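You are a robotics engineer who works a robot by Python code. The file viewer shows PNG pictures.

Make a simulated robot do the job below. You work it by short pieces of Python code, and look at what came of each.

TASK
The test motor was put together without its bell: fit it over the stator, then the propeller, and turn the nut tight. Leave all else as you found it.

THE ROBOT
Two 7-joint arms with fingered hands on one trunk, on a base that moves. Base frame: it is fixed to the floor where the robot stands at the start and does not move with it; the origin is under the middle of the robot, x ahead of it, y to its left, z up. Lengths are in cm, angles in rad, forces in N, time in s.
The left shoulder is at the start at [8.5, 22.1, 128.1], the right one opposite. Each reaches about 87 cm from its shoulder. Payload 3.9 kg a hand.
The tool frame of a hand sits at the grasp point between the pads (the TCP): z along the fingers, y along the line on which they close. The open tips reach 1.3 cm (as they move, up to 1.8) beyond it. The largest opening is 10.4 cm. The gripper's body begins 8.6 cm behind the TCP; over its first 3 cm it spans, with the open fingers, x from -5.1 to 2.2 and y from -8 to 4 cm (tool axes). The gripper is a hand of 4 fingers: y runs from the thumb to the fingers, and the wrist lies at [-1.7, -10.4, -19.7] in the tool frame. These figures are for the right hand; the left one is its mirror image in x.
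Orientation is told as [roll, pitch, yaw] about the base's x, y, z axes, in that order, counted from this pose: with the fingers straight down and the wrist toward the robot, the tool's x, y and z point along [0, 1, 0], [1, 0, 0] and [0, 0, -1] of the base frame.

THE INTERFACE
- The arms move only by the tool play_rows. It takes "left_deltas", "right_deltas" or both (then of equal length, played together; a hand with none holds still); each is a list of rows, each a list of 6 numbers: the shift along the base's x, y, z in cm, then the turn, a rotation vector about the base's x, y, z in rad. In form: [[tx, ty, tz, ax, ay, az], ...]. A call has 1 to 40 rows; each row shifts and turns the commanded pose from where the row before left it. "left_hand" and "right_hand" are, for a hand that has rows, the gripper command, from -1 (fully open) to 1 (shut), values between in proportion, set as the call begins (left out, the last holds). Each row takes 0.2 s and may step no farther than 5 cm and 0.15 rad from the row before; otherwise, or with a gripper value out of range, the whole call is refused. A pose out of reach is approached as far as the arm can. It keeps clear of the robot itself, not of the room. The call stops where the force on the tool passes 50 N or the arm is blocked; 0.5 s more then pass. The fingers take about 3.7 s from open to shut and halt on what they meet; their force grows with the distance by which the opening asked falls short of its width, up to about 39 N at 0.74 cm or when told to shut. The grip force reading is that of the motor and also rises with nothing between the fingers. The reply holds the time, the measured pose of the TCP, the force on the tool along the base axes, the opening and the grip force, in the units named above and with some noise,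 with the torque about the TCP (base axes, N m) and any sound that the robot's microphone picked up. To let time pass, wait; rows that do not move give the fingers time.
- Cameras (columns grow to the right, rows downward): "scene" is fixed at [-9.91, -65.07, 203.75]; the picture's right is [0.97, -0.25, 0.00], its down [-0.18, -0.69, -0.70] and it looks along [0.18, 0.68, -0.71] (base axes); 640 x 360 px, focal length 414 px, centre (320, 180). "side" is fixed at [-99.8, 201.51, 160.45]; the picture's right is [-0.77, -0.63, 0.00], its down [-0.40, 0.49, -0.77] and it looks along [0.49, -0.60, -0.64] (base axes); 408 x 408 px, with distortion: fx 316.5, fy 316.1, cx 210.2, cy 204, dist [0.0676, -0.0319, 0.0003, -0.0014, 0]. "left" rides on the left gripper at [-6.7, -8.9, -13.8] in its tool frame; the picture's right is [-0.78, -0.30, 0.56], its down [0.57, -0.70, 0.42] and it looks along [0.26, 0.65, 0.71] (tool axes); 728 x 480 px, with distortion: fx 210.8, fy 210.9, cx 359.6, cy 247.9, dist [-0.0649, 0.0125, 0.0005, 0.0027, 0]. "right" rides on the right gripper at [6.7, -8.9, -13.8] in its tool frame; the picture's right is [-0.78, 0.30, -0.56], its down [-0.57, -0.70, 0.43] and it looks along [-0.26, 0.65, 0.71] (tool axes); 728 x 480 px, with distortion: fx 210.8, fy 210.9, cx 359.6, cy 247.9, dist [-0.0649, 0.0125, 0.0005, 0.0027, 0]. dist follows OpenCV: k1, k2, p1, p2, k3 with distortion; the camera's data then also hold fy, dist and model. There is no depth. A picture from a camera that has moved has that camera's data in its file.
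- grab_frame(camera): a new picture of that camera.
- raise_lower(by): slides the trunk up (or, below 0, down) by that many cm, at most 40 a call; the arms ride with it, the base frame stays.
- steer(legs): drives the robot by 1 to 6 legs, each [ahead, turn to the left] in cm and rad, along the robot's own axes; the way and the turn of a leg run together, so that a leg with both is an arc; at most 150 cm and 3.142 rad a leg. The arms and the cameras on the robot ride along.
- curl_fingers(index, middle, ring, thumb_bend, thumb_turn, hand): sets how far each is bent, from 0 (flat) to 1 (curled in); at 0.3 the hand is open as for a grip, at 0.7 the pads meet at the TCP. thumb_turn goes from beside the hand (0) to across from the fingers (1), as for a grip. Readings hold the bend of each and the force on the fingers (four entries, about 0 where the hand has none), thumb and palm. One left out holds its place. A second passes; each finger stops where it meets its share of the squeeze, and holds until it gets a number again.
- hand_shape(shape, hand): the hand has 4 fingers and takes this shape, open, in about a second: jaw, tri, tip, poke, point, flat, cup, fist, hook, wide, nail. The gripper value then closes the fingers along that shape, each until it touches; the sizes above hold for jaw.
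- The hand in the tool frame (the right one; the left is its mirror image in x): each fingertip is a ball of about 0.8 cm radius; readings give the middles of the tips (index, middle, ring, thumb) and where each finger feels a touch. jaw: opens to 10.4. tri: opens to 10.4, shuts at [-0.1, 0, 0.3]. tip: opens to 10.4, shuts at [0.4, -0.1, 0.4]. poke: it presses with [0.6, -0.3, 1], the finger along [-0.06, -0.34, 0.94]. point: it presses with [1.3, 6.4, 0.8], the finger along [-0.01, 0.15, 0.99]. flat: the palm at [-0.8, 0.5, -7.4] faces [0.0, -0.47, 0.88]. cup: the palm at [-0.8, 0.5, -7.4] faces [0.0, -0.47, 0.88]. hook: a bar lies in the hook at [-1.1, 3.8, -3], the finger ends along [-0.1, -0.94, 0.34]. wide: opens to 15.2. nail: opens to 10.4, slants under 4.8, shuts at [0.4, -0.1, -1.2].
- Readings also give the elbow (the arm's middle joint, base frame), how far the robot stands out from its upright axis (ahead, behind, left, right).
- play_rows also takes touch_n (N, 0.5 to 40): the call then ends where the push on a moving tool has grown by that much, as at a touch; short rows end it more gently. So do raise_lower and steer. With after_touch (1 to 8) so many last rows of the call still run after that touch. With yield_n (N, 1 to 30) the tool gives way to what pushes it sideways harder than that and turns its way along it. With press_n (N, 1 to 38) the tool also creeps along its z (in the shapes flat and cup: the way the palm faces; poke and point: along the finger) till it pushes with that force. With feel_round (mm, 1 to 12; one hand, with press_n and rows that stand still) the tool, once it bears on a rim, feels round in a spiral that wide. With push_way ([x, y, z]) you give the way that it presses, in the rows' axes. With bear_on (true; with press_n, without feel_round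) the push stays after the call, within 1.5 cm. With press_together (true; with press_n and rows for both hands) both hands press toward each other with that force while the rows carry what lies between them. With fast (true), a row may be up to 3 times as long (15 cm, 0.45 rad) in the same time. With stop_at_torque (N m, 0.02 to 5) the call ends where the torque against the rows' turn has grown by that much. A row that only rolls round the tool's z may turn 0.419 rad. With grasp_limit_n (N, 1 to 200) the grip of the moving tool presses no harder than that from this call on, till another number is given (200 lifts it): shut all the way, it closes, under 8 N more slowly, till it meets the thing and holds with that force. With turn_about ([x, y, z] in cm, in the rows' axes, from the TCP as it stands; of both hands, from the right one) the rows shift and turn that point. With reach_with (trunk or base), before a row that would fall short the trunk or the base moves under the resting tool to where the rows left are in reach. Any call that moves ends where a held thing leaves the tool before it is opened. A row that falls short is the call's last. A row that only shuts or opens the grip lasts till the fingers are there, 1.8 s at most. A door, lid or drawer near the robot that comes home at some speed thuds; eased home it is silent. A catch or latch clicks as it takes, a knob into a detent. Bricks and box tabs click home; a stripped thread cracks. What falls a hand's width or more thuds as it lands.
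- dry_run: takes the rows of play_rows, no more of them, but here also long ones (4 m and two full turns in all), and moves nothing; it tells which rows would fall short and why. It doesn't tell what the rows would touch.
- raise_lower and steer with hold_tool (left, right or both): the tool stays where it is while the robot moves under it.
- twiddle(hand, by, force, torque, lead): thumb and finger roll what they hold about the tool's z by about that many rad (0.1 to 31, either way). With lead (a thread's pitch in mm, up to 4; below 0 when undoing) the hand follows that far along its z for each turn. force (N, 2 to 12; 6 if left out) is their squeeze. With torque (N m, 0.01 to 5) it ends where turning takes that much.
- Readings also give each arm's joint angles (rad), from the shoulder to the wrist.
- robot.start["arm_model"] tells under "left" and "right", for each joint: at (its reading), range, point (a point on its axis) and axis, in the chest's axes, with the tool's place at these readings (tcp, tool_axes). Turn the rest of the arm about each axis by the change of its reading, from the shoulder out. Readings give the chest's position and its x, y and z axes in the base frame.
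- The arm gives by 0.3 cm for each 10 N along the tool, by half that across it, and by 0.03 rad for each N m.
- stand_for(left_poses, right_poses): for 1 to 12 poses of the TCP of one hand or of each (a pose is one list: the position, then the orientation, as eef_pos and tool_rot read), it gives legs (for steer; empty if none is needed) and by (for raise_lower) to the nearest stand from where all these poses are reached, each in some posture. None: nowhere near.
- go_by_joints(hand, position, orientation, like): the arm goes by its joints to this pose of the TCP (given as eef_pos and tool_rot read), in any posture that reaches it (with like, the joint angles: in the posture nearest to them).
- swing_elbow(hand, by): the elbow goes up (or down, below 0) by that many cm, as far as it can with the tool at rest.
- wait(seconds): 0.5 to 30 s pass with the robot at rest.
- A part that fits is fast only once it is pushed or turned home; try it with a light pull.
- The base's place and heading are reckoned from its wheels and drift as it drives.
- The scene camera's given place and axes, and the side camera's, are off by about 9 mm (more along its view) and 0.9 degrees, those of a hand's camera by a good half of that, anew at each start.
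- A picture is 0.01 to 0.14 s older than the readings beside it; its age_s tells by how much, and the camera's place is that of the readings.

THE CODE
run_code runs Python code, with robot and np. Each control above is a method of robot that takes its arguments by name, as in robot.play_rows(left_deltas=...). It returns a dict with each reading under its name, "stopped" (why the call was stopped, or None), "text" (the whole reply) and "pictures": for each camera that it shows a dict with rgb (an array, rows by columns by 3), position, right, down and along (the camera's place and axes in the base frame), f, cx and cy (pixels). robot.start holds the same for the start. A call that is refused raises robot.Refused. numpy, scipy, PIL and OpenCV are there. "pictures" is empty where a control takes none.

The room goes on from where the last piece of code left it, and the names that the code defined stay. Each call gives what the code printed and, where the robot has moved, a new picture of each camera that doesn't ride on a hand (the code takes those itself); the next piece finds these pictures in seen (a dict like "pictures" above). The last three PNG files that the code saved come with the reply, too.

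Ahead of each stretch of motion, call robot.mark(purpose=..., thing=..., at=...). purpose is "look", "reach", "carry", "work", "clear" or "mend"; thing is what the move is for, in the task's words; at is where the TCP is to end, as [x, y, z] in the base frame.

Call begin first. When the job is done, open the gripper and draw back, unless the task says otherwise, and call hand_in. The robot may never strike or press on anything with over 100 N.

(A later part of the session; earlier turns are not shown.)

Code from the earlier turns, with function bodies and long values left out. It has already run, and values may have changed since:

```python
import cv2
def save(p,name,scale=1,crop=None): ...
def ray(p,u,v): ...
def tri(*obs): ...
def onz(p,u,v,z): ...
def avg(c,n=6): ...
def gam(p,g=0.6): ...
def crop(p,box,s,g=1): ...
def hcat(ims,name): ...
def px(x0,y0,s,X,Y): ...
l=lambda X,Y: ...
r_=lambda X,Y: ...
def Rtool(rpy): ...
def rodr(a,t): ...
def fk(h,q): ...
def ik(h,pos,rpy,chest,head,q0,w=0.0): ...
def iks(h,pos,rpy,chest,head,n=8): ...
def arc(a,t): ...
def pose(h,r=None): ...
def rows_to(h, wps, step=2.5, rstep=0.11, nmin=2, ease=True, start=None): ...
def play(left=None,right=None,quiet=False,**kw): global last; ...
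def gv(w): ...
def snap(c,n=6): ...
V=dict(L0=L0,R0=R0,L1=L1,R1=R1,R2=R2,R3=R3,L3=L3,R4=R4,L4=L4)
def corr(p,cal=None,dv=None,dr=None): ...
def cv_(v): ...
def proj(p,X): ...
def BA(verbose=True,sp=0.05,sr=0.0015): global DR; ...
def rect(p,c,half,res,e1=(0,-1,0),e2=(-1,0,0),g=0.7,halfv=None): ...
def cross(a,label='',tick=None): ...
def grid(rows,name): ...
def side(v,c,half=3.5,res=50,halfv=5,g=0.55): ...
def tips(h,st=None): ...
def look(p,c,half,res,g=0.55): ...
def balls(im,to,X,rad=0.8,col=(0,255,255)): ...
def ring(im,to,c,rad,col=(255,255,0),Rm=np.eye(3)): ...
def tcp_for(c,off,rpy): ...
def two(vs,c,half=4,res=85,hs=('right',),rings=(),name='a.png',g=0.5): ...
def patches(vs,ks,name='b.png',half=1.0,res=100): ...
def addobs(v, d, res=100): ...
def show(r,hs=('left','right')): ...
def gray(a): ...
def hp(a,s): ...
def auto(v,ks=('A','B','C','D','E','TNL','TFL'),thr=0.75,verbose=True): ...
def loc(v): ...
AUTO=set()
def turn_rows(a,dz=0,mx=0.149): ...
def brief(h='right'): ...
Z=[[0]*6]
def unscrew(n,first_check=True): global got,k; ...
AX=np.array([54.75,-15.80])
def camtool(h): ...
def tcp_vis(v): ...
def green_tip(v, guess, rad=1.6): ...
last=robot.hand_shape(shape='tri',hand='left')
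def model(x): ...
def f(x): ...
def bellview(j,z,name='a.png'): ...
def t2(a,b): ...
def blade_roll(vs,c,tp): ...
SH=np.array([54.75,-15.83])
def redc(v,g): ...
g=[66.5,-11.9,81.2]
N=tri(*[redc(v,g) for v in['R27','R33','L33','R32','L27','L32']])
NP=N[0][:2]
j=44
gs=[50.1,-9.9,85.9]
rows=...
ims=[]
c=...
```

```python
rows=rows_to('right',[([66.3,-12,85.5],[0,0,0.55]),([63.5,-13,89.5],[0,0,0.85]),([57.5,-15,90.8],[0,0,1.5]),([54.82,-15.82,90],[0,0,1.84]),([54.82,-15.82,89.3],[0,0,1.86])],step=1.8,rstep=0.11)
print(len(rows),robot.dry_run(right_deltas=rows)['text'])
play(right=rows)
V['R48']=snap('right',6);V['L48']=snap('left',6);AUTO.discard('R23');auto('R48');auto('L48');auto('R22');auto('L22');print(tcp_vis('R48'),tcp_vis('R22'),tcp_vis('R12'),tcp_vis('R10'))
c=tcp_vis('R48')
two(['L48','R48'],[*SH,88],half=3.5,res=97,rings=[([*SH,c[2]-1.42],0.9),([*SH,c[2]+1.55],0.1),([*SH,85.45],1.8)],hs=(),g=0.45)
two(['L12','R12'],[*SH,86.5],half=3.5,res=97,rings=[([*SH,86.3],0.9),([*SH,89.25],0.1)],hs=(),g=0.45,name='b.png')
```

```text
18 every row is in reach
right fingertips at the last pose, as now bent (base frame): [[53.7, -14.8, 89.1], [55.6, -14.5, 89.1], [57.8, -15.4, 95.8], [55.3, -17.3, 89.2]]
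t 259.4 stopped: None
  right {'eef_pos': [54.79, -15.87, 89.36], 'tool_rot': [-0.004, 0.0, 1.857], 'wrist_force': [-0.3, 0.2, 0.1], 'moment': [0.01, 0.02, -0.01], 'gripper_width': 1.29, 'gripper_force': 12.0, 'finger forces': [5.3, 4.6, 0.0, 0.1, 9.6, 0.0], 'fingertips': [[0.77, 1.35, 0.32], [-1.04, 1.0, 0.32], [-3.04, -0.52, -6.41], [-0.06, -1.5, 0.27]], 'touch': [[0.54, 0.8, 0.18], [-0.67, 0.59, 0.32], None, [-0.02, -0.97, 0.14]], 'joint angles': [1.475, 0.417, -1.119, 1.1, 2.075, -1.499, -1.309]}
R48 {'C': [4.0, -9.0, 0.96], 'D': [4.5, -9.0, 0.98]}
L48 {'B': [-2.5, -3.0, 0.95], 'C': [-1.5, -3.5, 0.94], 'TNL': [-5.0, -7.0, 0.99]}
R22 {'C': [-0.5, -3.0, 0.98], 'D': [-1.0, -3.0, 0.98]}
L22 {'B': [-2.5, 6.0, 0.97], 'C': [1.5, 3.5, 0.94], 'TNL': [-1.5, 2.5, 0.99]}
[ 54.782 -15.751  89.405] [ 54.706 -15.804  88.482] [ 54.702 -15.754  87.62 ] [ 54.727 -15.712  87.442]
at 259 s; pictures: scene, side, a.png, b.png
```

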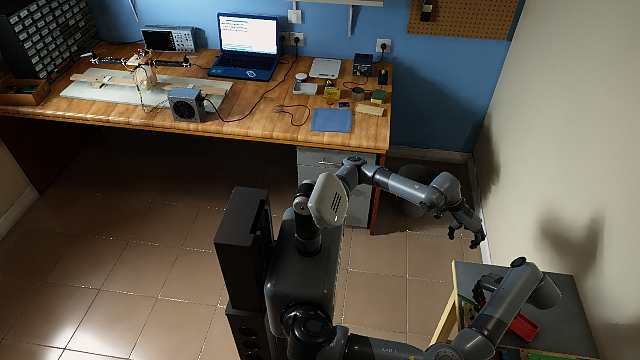

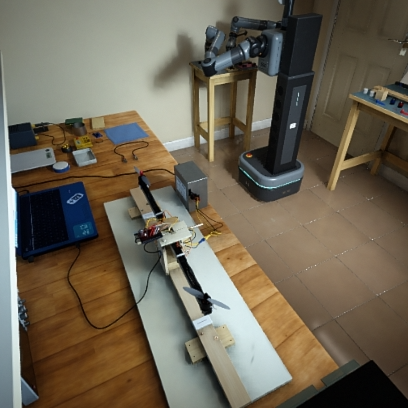

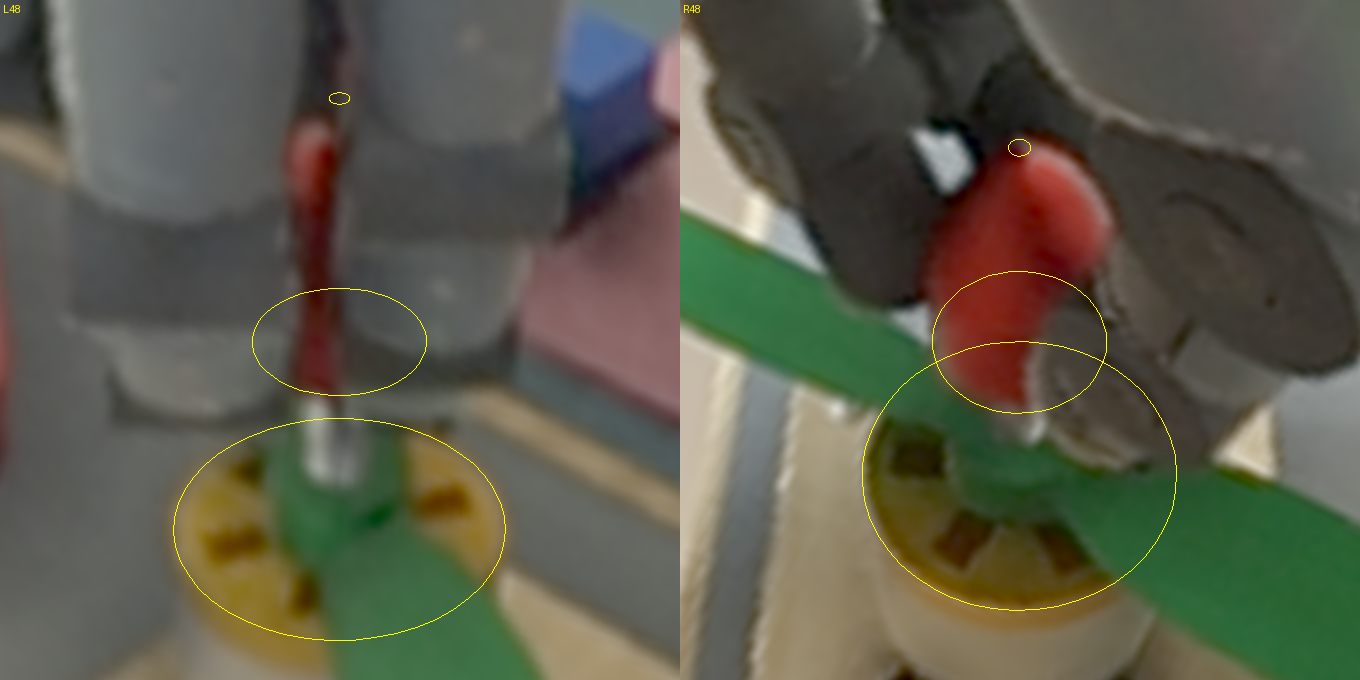

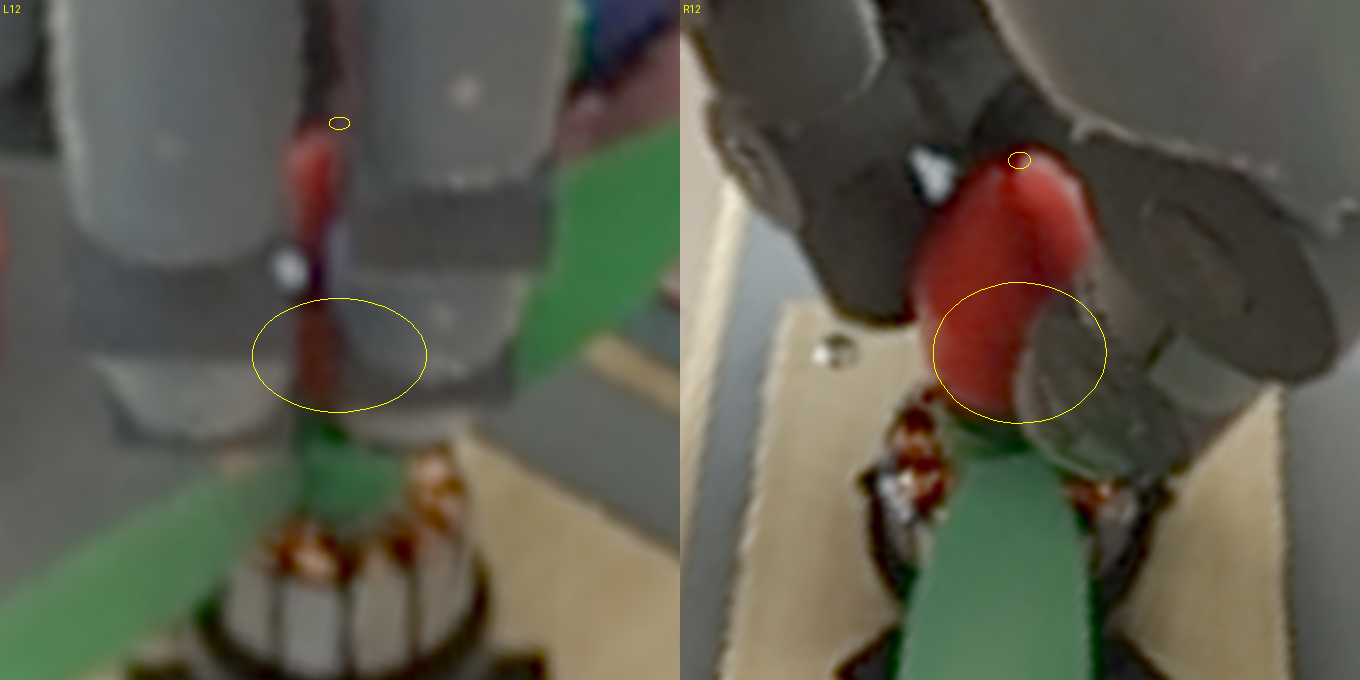

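```python
robot.mark(purpose='work',thing='nut',at=[54.75,-15.82,87.8])
play(right=[[-0.04,0.0,-0.2,0,0,0]]*2+[[0,0,-0.12,0,0,0]]*12,touch_n=3)
V['R49']=snap('right',6);V['L49']=snap('left',6);auto('R49');auto('L49');c=tcp_vis('R49');print(c)
two(['L49','R49'],[*SH,86.5],half=3.5,res=97,rings=[([*SH,c[2]-1.42],0.9),([*SH,c[2]+1.55],0.1)],hs=(),g=0.45)
```

```text
t 261.6 stopped: stopped in row 9 (right hand): the force on the tool changed by as much as was asked; the commanded pose now lies on the row's line, as far along as the tool got
  right {'eef_pos': [54.8, -15.74, 88.53], 'tool_rot': [-0.004, 0.005, 1.855], 'wrist_force': [0.7, 0.5, 0.7], 'moment': [0.0, -0.03, 0.01], 'gripper_width': 1.29, 'gripper_force': 12.1, 'finger forces': [5.3, 4.9, 0.0, 0.0, 9.8, 0.1], 'fingertips': [[0.77, 1.35, 0.32], [-1.08, 0.87, 0.33], [-3.04, -0.52, -6.41], [-0.06, -1.5, 0.27]], 'touch': [[0.52, 0.83, 0.17], [-0.67, 0.65, 0.31], None, [0.0, -0.9, 0.07]], 'joint angles': [1.459, 0.417, -1.122, 1.108, 2.065, -1.487, -1.311]}
   {'stopped in row 9 (right hand)': "the force on the tool changed by as much as was asked; the commanded pose now lies on the row's line, as far along as the tool got"}
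R49 {'C': [8.5, -6.0, 0.97], 'D': [8.5, -6.0, 0.97]}
L49 {'B': [-3.0, -2.0, 0.95], 'C': [-2.0, -4.0, 0.94], 'TNL': [-5.5, -7.5, 1.0]}
[ 54.646 -15.809  88.447]
at 262 s; pictures: scene, side, a.png
```

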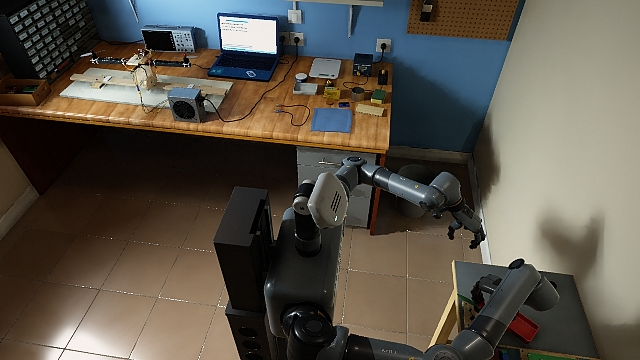

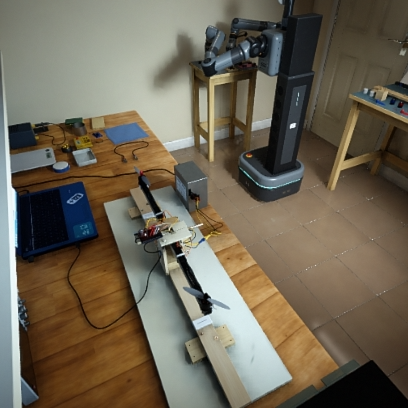

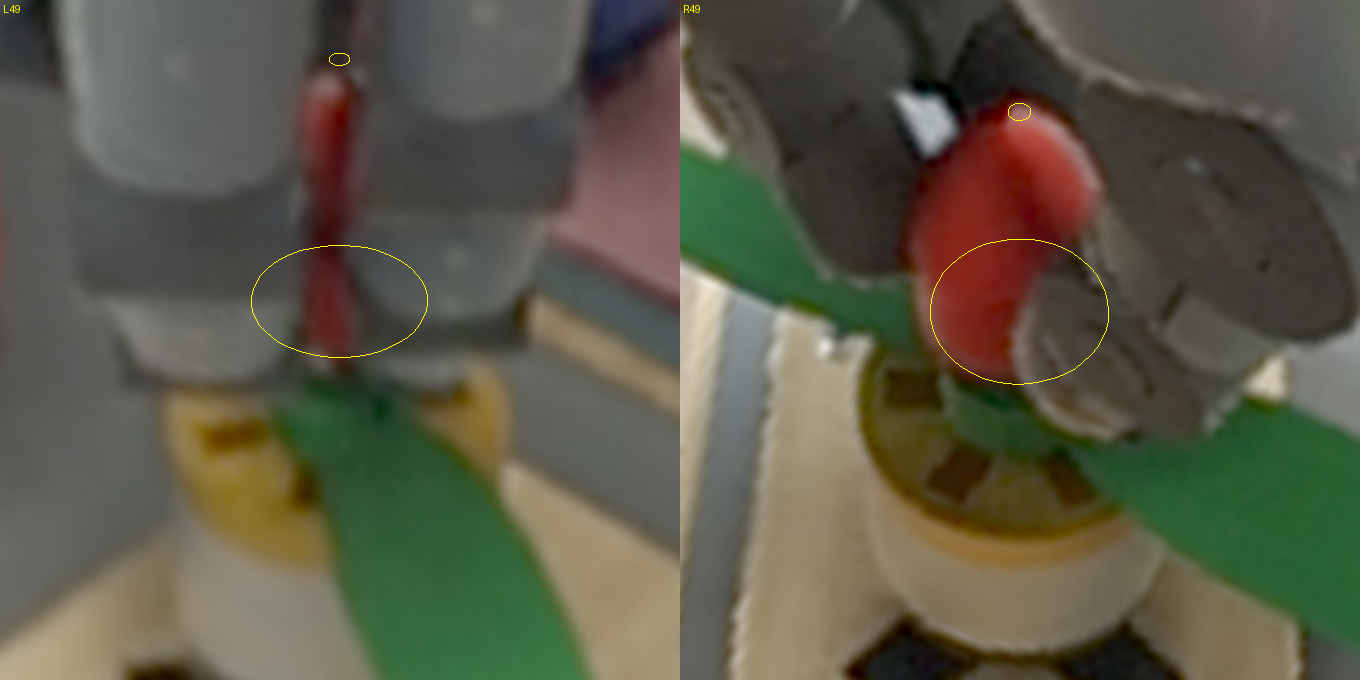

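```python
play(right=[[0.05,-0.01,0,0,0,0]]*2+Z*6,press_n=3)
V['R50']=snap('right',6);V['L50']=snap('left',6);auto('R50');auto('L50');c=tcp_vis('R50');print(c)
two(['L50','R50'],[*SH,86.5],half=3.5,res=97,rings=[([*SH,c[2]-1.42],0.9),([*SH,c[2]+1.55],0.1),([*SH,85.45],1.8)],hs=(),g=0.45)
```

```text
t 263.4 stopped: None
  right {'eef_pos': [54.9, -15.8, 88.17], 'tool_rot': [-0.004, 0.003, 1.855], 'wrist_force': [0.3, -0.3, 2.8], 'mean force': [1.03, 0.27, 1.67], 'moment': [0.04, 0.03, -0.02], 'gripper_width': 1.21, 'gripper_force': 11.5, 'finger forces': [6.6, 4.4, 0.1, 0.0, 10.6, 0.1], 'fingertips': [[0.78, 1.26, 0.41], [-1.08, 0.87, 0.33], [-3.0, -0.45, -6.4], [0.11, -1.51, 0.15]], 'touch': [[0.46, 0.83, 0.4], [-0.6, 0.65, 0.29], None, [-0.07, -0.89, 0.1]], 'joint angles': [1.454, 0.408, -1.121, 1.094, 2.061, -1.489, -1.319]}
R50 {'C': [3.0, -2.0, 0.98], 'D': [3.0, -2.0, 0.96]}
L50 {'B': [-3.5, -4.0, 0.96], 'C': [-2.5, -3.5, 0.93], 'TNL': [-4.5, -8.0, 1.0]}
[ 54.82  -15.836  88.117]
at 263 s; pictures: scene, side, a.png
```

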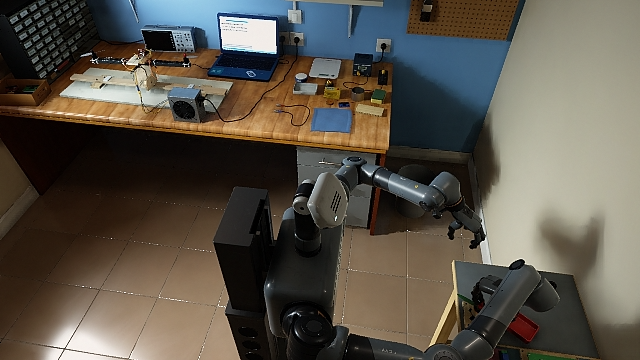

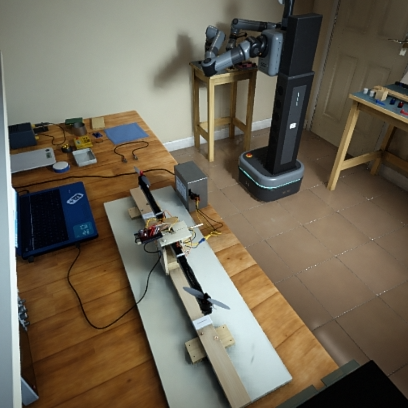

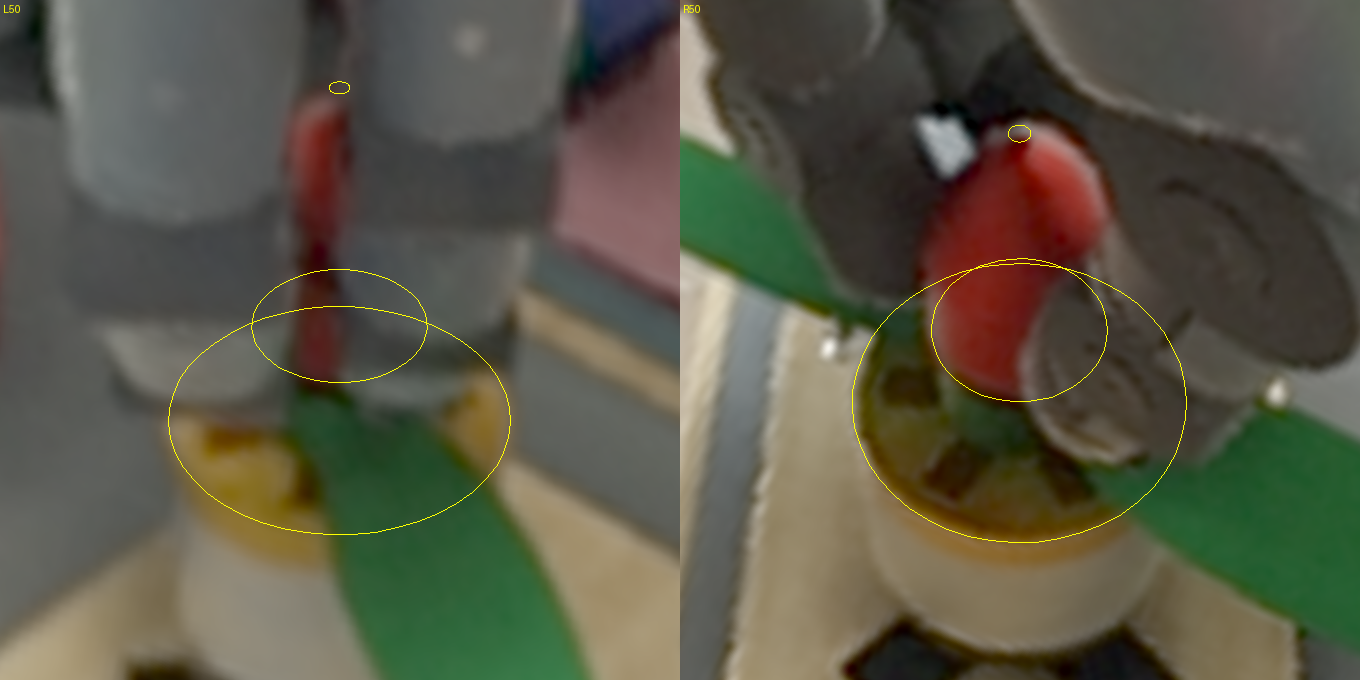

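```python
play(right=turn_rows(-2.3)+Z*2,press_n=3,stop_at_torque=0.12)
V['R51']=snap('right',4);V['L51']=snap('left',4);auto('R51');auto('L51');print(tcp_vis('R51'))
if not last['stopped']:
    play(right=[[0,0,0.13,0,0,0]]*2+Z*3,quiet=True);brief()
grid([[cross(side(f'{c}{j}',[*SH,86.5],1.8,80,4),f'{c}{j}',40) for j in [7,20,21,51]] for c in 'LR'],'b.png')
```

```text
t 267.4 stopped: None
  right {'eef_pos': [54.71, -15.68, 88.0], 'tool_rot': [0.002, -0.003, -0.438], 'wrist_force': [-2.3, 0.1, 3.2], 'mean force': [-1.78, -0.05, 3.14], 'moment': [-0.03, -0.02, 0.0], 'gripper_width': 1.11, 'gripper_force': 12.0, 'finger forces': [6.2, 4.6, 0.0, 0.0, 10.5, 0.0], 'fingertips': [[0.78, 1.26, 0.41], [-1.15, 0.84, 0.38], [-3.0, -0.45, -6.4], [-0.03, -1.46, 0.19]], 'touch': [[0.53, 0.78, 0.28], [-0.7, 0.6, 0.33], None, [-0.02, -0.86, 0.04]], 'joint angles': [1.429, 0.595, -1.4, 1.859, 0.833, -1.461, 1.658]}
R51 {'A': [3.0, -2.0, 0.92], 'B': [4.5, -2.5, 0.97], 'C': [2.0, -2.5, 0.91], 'TNL': [3.0, -2.0, 0.99], 'TFL': [6.0, -1.5, 0.94]}
L51 {'B': [-3.5, -1.0, 0.99], 'C': [-2.5, -1.5, 0.88], 'TNL': [-5.0, -4.0, 1.0]}
[ 54.781 -15.795  88.097]
268.7 None {'eef_pos': [54.68, -15.72, 88.05], 'tool_rot': [-0.001, 0.001, -0.435], 'mean force': [-0.91, -0.17, -0.96], 'moment': [-0.01, -0.04, -0.01], 'gripper_width': 1.12, 'finger forces': [7.0, 3.5, 0.1, 0.1, 9.3, 0.0]} {}
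at 269 s; pictures: scene, side, b.png
```

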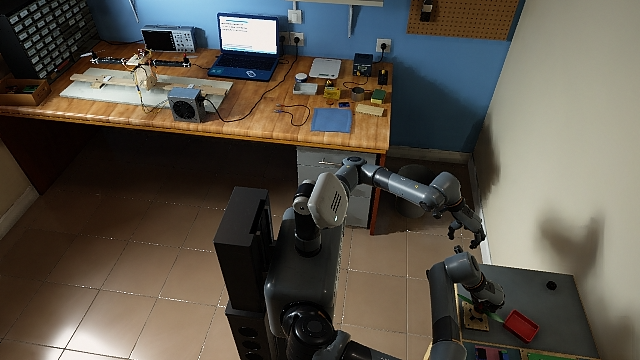

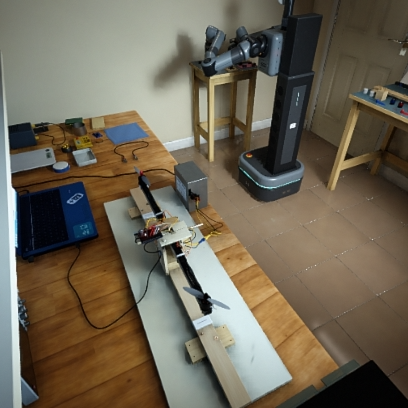

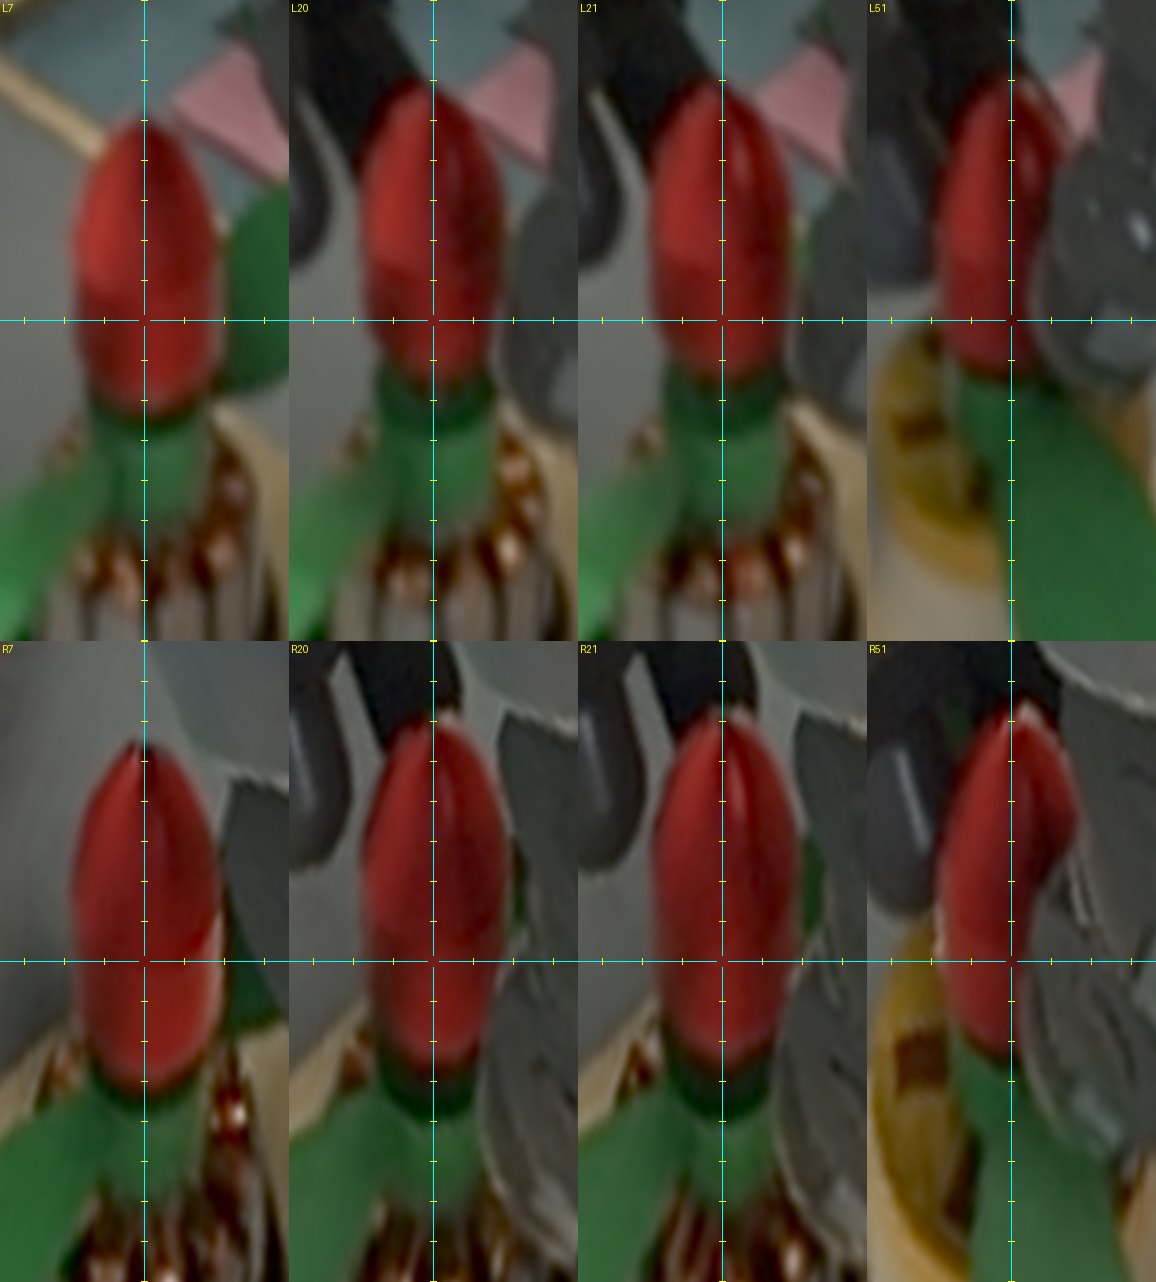

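```python
k=52
def tighten(zt,tq=0.12,lim=14,pn=3,rate=0.149):
    global k
    zc=last['right_eef_pos'][2]-0.033*(last.get('right_mean force') or [0,0,0])[2]*0.5
    play(right=Z+turn_rows(1.86-last['right_tool_rot'][2],np.clip(zt-zc,-0.25,0.25),0.25),right_hand=gv(2.4),quiet=True);brief()
    if last['stopped']:return
    play(right=Z*4,right_hand=1,grasp_limit_n=lim,quiet=True);brief()
    if last['stopped'] or last['right_finger forces'][4]<3:return
    play(right=turn_rows(-2.3,0,rate)+Z*2,press_n=pn,stop_at_torque=tq)
    V[f'R{k}']=snap('right',4);V[f'L{k}']=snap('left',4);auto(f'R{k}',verbose=False);auto(f'L{k}',verbose=False);k+=1
    return not last['stopped']
if tighten(87.92):
    play(right=[[0,0,0.17,0,0,0]]*2+Z*3,quiet=True);brief()
grid([[cross(side(f'{c}{j}',[*SH,86.5],1.8,80,4),f'{c}{j}',40) for j in [20,21,51,k-1]] for c in 'LR'],'b.png')
```

```text
272.4 None {'eef_pos': [54.9, -15.88, 88.08], 'tool_rot': [-0.002, -0.002, 1.856], 'mean force': None, 'moment': [0.01, 0.02, -0.03], 'gripper_width': 2.56, 'finger forces': [0.0, 0.0, 0.0, 0.0, 0.0, 0.0]} {}
274.4 None {'eef_pos': [54.91, -15.86, 88.04], 'tool_rot': [-0.002, -0.002, 1.854], 'mean force': [-0.37, 0.03, 0.15], 'moment': [0.03, -0.03, 0.02], 'gripper_width': 0.88, 'finger forces': [5.8, 4.0, 0.1, 0.0, 9.0, 0.2]} {}
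t 278.6 stopped: None
  right {'eef_pos': [54.8, -15.81, 88.03], 'tool_rot': [-0.001, 0.001, -0.449], 'wrist_force': [-1.2, 2.6, 1.6], 'mean force': [-0.16, 1.28, 2.33], 'moment': [-0.01, -0.01, 0.02], 'gripper_width': 0.96, 'gripper_force': 13.9, 'finger forces': [9.0, 5.8, 0.0, 0.1, 13.4, 0.1], 'fingertips': [[0.81, 1.17, 0.4], [-1.1, 1.05, 0.41], [-2.97, -0.45, -6.42], [0.01, -1.48, 0.38]], 'touch': [[0.44, 0.77, 0.37], [-0.69, 0.61, 0.34], None, [-0.13, -0.8, 0.17]], 'joint angles': [1.349, 0.562, -1.323, 1.845, 0.777, -1.525, 1.614]}
279.7 None {'eef_pos': [54.78, -15.85, 88.07], 'tool_rot': [-0.003, 0.003, -0.448], 'mean force': [0.19, 2.14, 0.27], 'moment': [0.04, -0.03, 0.0], 'gripper_width': 0.95, 'finger forces': [8.9, 4.8, 0.0, 0.1, 12.9, 0.0]} {}
at 280 s; pictures: scene, side, b.png
```

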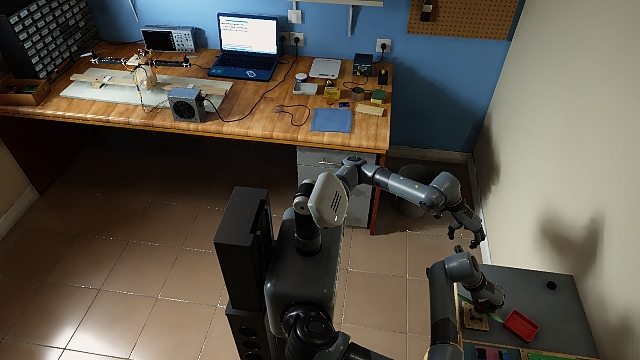

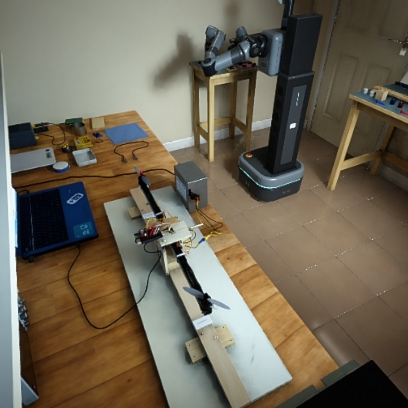

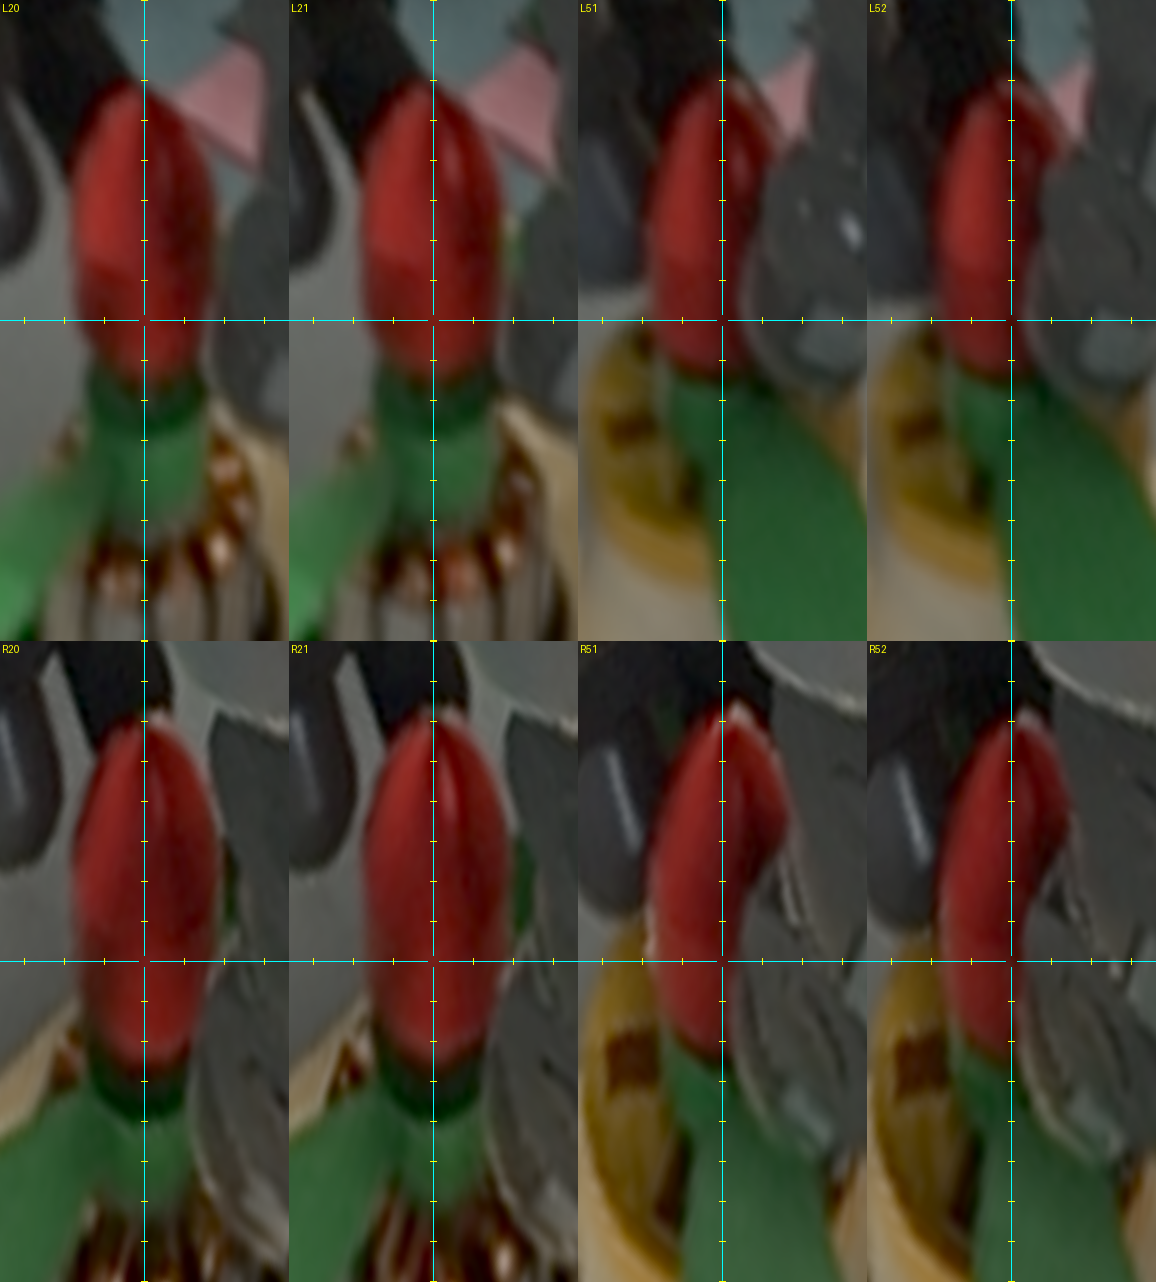

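```python
play(right=[[0,0.02,0.11,0,0,0]]*2+Z*3,quiet=True);brief()
V['R53']=snap('right',4);V['L53']=snap('left',4);auto('R53');auto('L53');k=54
print(tcp_vis('R52'),tcp_vis('R53'))
grid([[cross(side(f'{c}{j}',[*SH,86.5],1.8,80,4),f'{c}{j}',40) for j in [21,51,52,53]] for c in 'LR'],'b.png')
```

```text
280.8 None {'eef_pos': [54.75, -15.81, 88.14], 'tool_rot': [-0.003, 0.006, -0.446], 'mean force': [-1.04, 1.21, -4.82], 'moment': [0.03, -0.02, 0.0], 'gripper_width': 0.94, 'finger forces': [7.7, 4.9, 0.1, 0.0, 12.8, 0.0]} {}
R53 {'A': [-2.0, -3.0, 0.9], 'B': [1.0, -2.5, 0.97], 'C': [-0.5, -2.5, 0.92], 'TNL': [-2.0, -2.0, 0.87], 'TFL': [-1.0, 0.0, 0.92]}
L53 {'B': [-1.5, -2.5, 0.98], 'C': [-3.0, -2.0, 0.88], 'TNL': [-2.5, -3.5, 1.0]}
[ 54.735 -15.752  87.98 ] [ 54.728 -15.782  88.049]
at 281 s; pictures: scene, side, b.png
```

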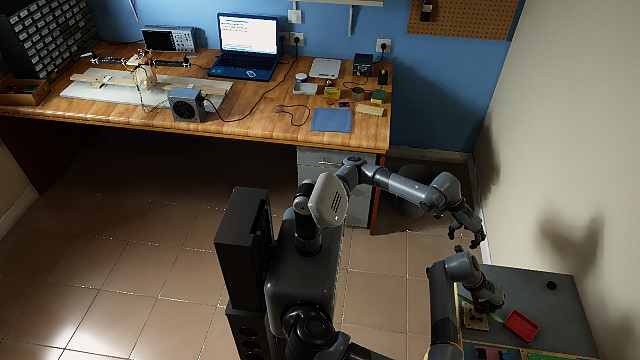

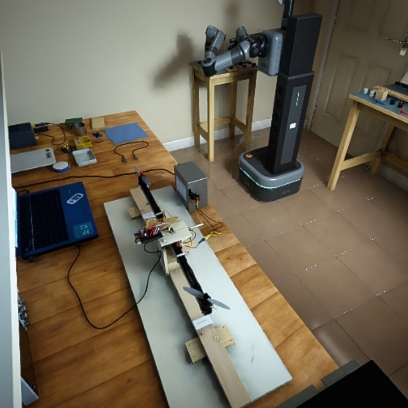

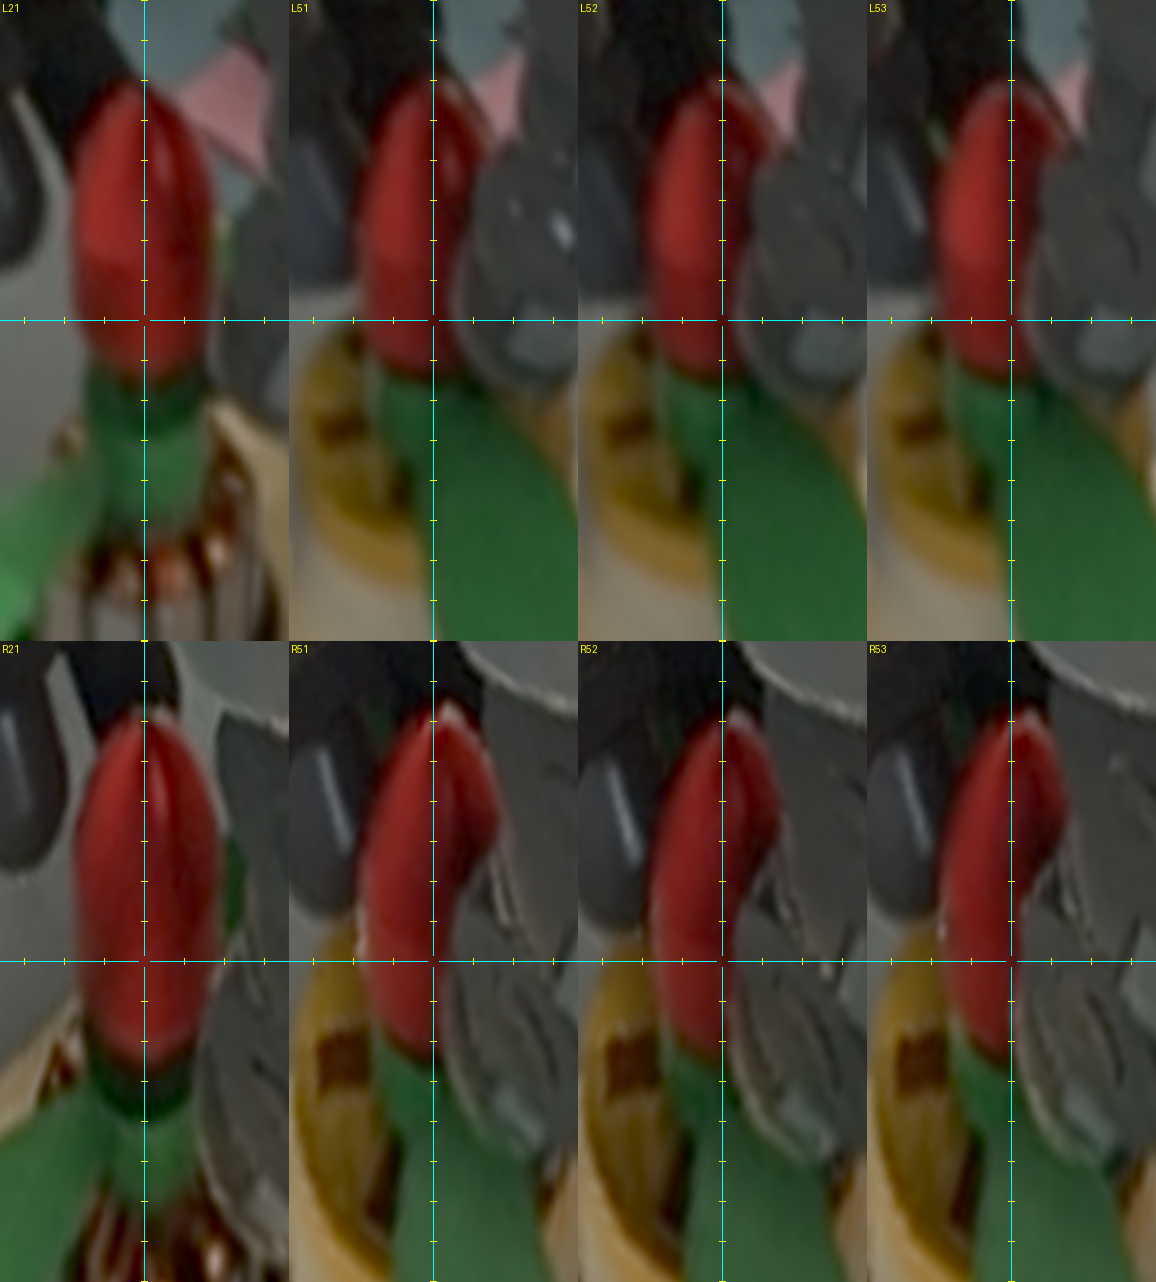

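```python
k0=k
for i in range(4):
    if not tighten(87.92-0.03*i,tq=0.1,pn=2):break
grid([[cross(side(f'{c}{j}',[*SH,86.5],1.6,80,4),f'{c}{j}',40) for j in [52]+list(range(k0,k))] for c in 'LR'],'b.png')
```

```text
284.9 None {'eef_pos': [54.77, -15.77, 88.17], 'tool_rot': [-0.001, 0.002, 1.866], 'mean force': None, 'moment': [0.03, 0.03, -0.02], 'gripper_width': 2.28, 'finger forces': [0.0, 0.1, 0.0, 0.1, 0.0, 0.0]} {}
287.0 None {'eef_pos': [54.75, -15.8, 88.18], 'tool_rot': [-0.003, 0.002, 1.859], 'mean force': [-0.85, 0.74, -0.14], 'moment': [0.05, 0.07, 0.02], 'gripper_width': 0.83, 'finger forces': [8.3, 4.8, 0.0, 0.1, 10.4, 0.0]} {}
t 290.9 stopped: None
  right {'eef_pos': [54.89, -15.88, 87.97], 'tool_rot': [0.001, -0.001, -0.444], 'wrist_force': [3.0, -0.4, 2.3], 'mean force': [2.57, -0.18, 2.7], 'moment': [-0.04, -0.08, 0.04], 'gripper_width': 0.87, 'gripper_force': 14.1, 'finger forces': [10.4, 6.8, 0.0, 0.0, 12.5, 0.1], 'fingertips': [[0.87, 1.1, 0.4], [-1.04, 0.79, 0.39], [-2.98, -0.5, -6.49], [-0.03, -1.5, 0.28]], 'touch': [[0.38, 0.71, 0.49], [-0.7, 0.44, 0.45], None, [-0.09, -0.94, 0.07]], 'joint angles': [1.274, 0.527, -1.255, 1.834, 0.71, -1.573, 1.56]}
295.1 None {'eef_pos': [54.82, -15.83, 88.02], 'tool_rot': [-0.006, -0.003, 1.866], 'mean force': None, 'moment': [-0.03, 0.05, 0.01], 'gripper_width': 2.54, 'finger forces': [0.0, 0.0, 0.0, 0.0, 0.1, 0.0]} {}
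296.9 None {'eef_pos': [54.86, -15.7, 87.81], 'tool_rot': [-0.004, -0.001, 1.861], 'mean force': [-0.34, -0.13, -0.05], 'moment': [0.03, 0.02, 0.03], 'gripper_width': 0.63, 'finger forces': [6.6, 4.2, 0.0, 0.0, 10.5, 0.0]} {}
t 301.1 stopped: None
  right {'eef_pos': [54.81, -15.66, 87.85], 'tool_rot': [0.0, 0.0, -0.441], 'wrist_force': [0.6, -0.1, 2.9], 'mean force': [1.7, -0.08, 1.98], 'moment': [-0.01, -0.08, 0.04], 'gripper_width': 0.6, 'gripper_force': 14.2, 'finger forces': [10.6, 7.2, 0.1, 0.0, 15.2, 0.0], 'fingertips': [[0.79, 1.1, 0.52], [-1.02, 0.92, 0.41], [-3.03, -0.39, -6.37], [-0.02, -1.39, 0.27]], 'touch': [[0.44, 0.76, 0.46], [-0.64, 0.51, 0.43], None, [0.06, -0.89, 0.32]], 'joint angles': [1.215, 0.496, -1.201, 1.824, 0.66, -1.604, 1.513]}
305.0 None {'eef_pos': [54.78, -15.66, 87.8], 'tool_rot': [-0.001, 0.001, 1.86], 'mean force': None, 'moment': [0.03, 0.02, 0.01], 'gripper_width': 2.35, 'finger forces': [0.1, 0.1, 0.0, 0.0, 0.0, 0.0]} {}
307.3 None {'eef_pos': [54.79, -15.78, 87.73], 'tool_rot': [0.001, 0.001, 1.858], 'mean force': [-0.35, 0.18, 0.04], 'moment': [-0.01, 0.04, 0.0], 'gripper_width': 0.68, 'finger forces': [7.3, 5.6, 0.0, 0.0, 11.2, 0.1]} {}
t 311.2 stopped: None
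  right {'eef_pos': [54.83, -15.78, 87.56], 'tool_rot': [0.004, 0.001, -0.444], 'wrist_force': [3.0, -0.9, 2.7], 'mean force': [2.7, -0.94, 2.04], 'moment': [0.0, -0.07, 0.0], 'gripper_width': 0.7, 'gripper_force': 14.3, 'finger forces': [9.5, 7.3, 0.0, 0.0, 12.4, 0.0], 'fingertips': [[0.78, 1.14, 0.33], [-1.11, 0.89, 0.28], [-3.0, -0.54, -6.51], [-0.05, -1.51, 0.3]], 'touch': [[0.4, 0.86, 0.41], [-0.79, 0.45, 0.34], None, [-0.05, -0.93, 0.33]], 'joint angles': [1.162, 0.469, -1.157, 1.819, 0.609, -1.63, 1.482]}
314.9 None {'eef_pos': [54.68, -15.69, 87.69], 'tool_rot': [-0.006, -0.002, 1.868], 'mean force': None, 'moment': [-0.03, -0.03, -0.02], 'gripper_width': 2.41, 'finger forces': [0.0, 0.1, 0.0, 0.0, 0.0, 0.0]} {}
316.9 None {'eef_pos': [54.87, -15.85, 87.75], 'tool_rot': [-0.005, -0.003, 1.866], 'mean force': [0.09, 0.34, 0.2], 'moment': [0.07, 0.04, 0.02], 'gripper_width': 1.02, 'finger forces': [5.0, 4.6, 0.0, 0.0, 8.5, 0.1]} {}
t 320.9 stopped: None
  right {'eef_pos': [54.83, -15.74, 87.59], 'tool_rot': [-0.002, 0.0, -0.436], 'wrist_force': [2.0, -1.1, 3.1], 'mean force': [1.04, -0.94, 1.58], 'moment': [-0.03, -0.06, 0.03], 'gripper_width': 1.02, 'gripper_force': 14.6, 'finger forces': [8.6, 8.2, 0.0, 0.0, 12.1, 0.1], 'fingertips': [[0.8, 1.23, 0.48], [-1.08, 0.89, 0.34], [-3.01, -0.37, -6.47], [-0.1, -1.43, 0.18]], 'touch': [[0.35, 0.81, 0.38], [-0.8, 0.51, 0.3], None, [-0.04, -0.92, 0.27]], 'joint angles': [1.133, 0.443, -1.124, 1.808, 0.578, -1.651, 1.442]}
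at 321 s; pictures: scene, side, b.png
```

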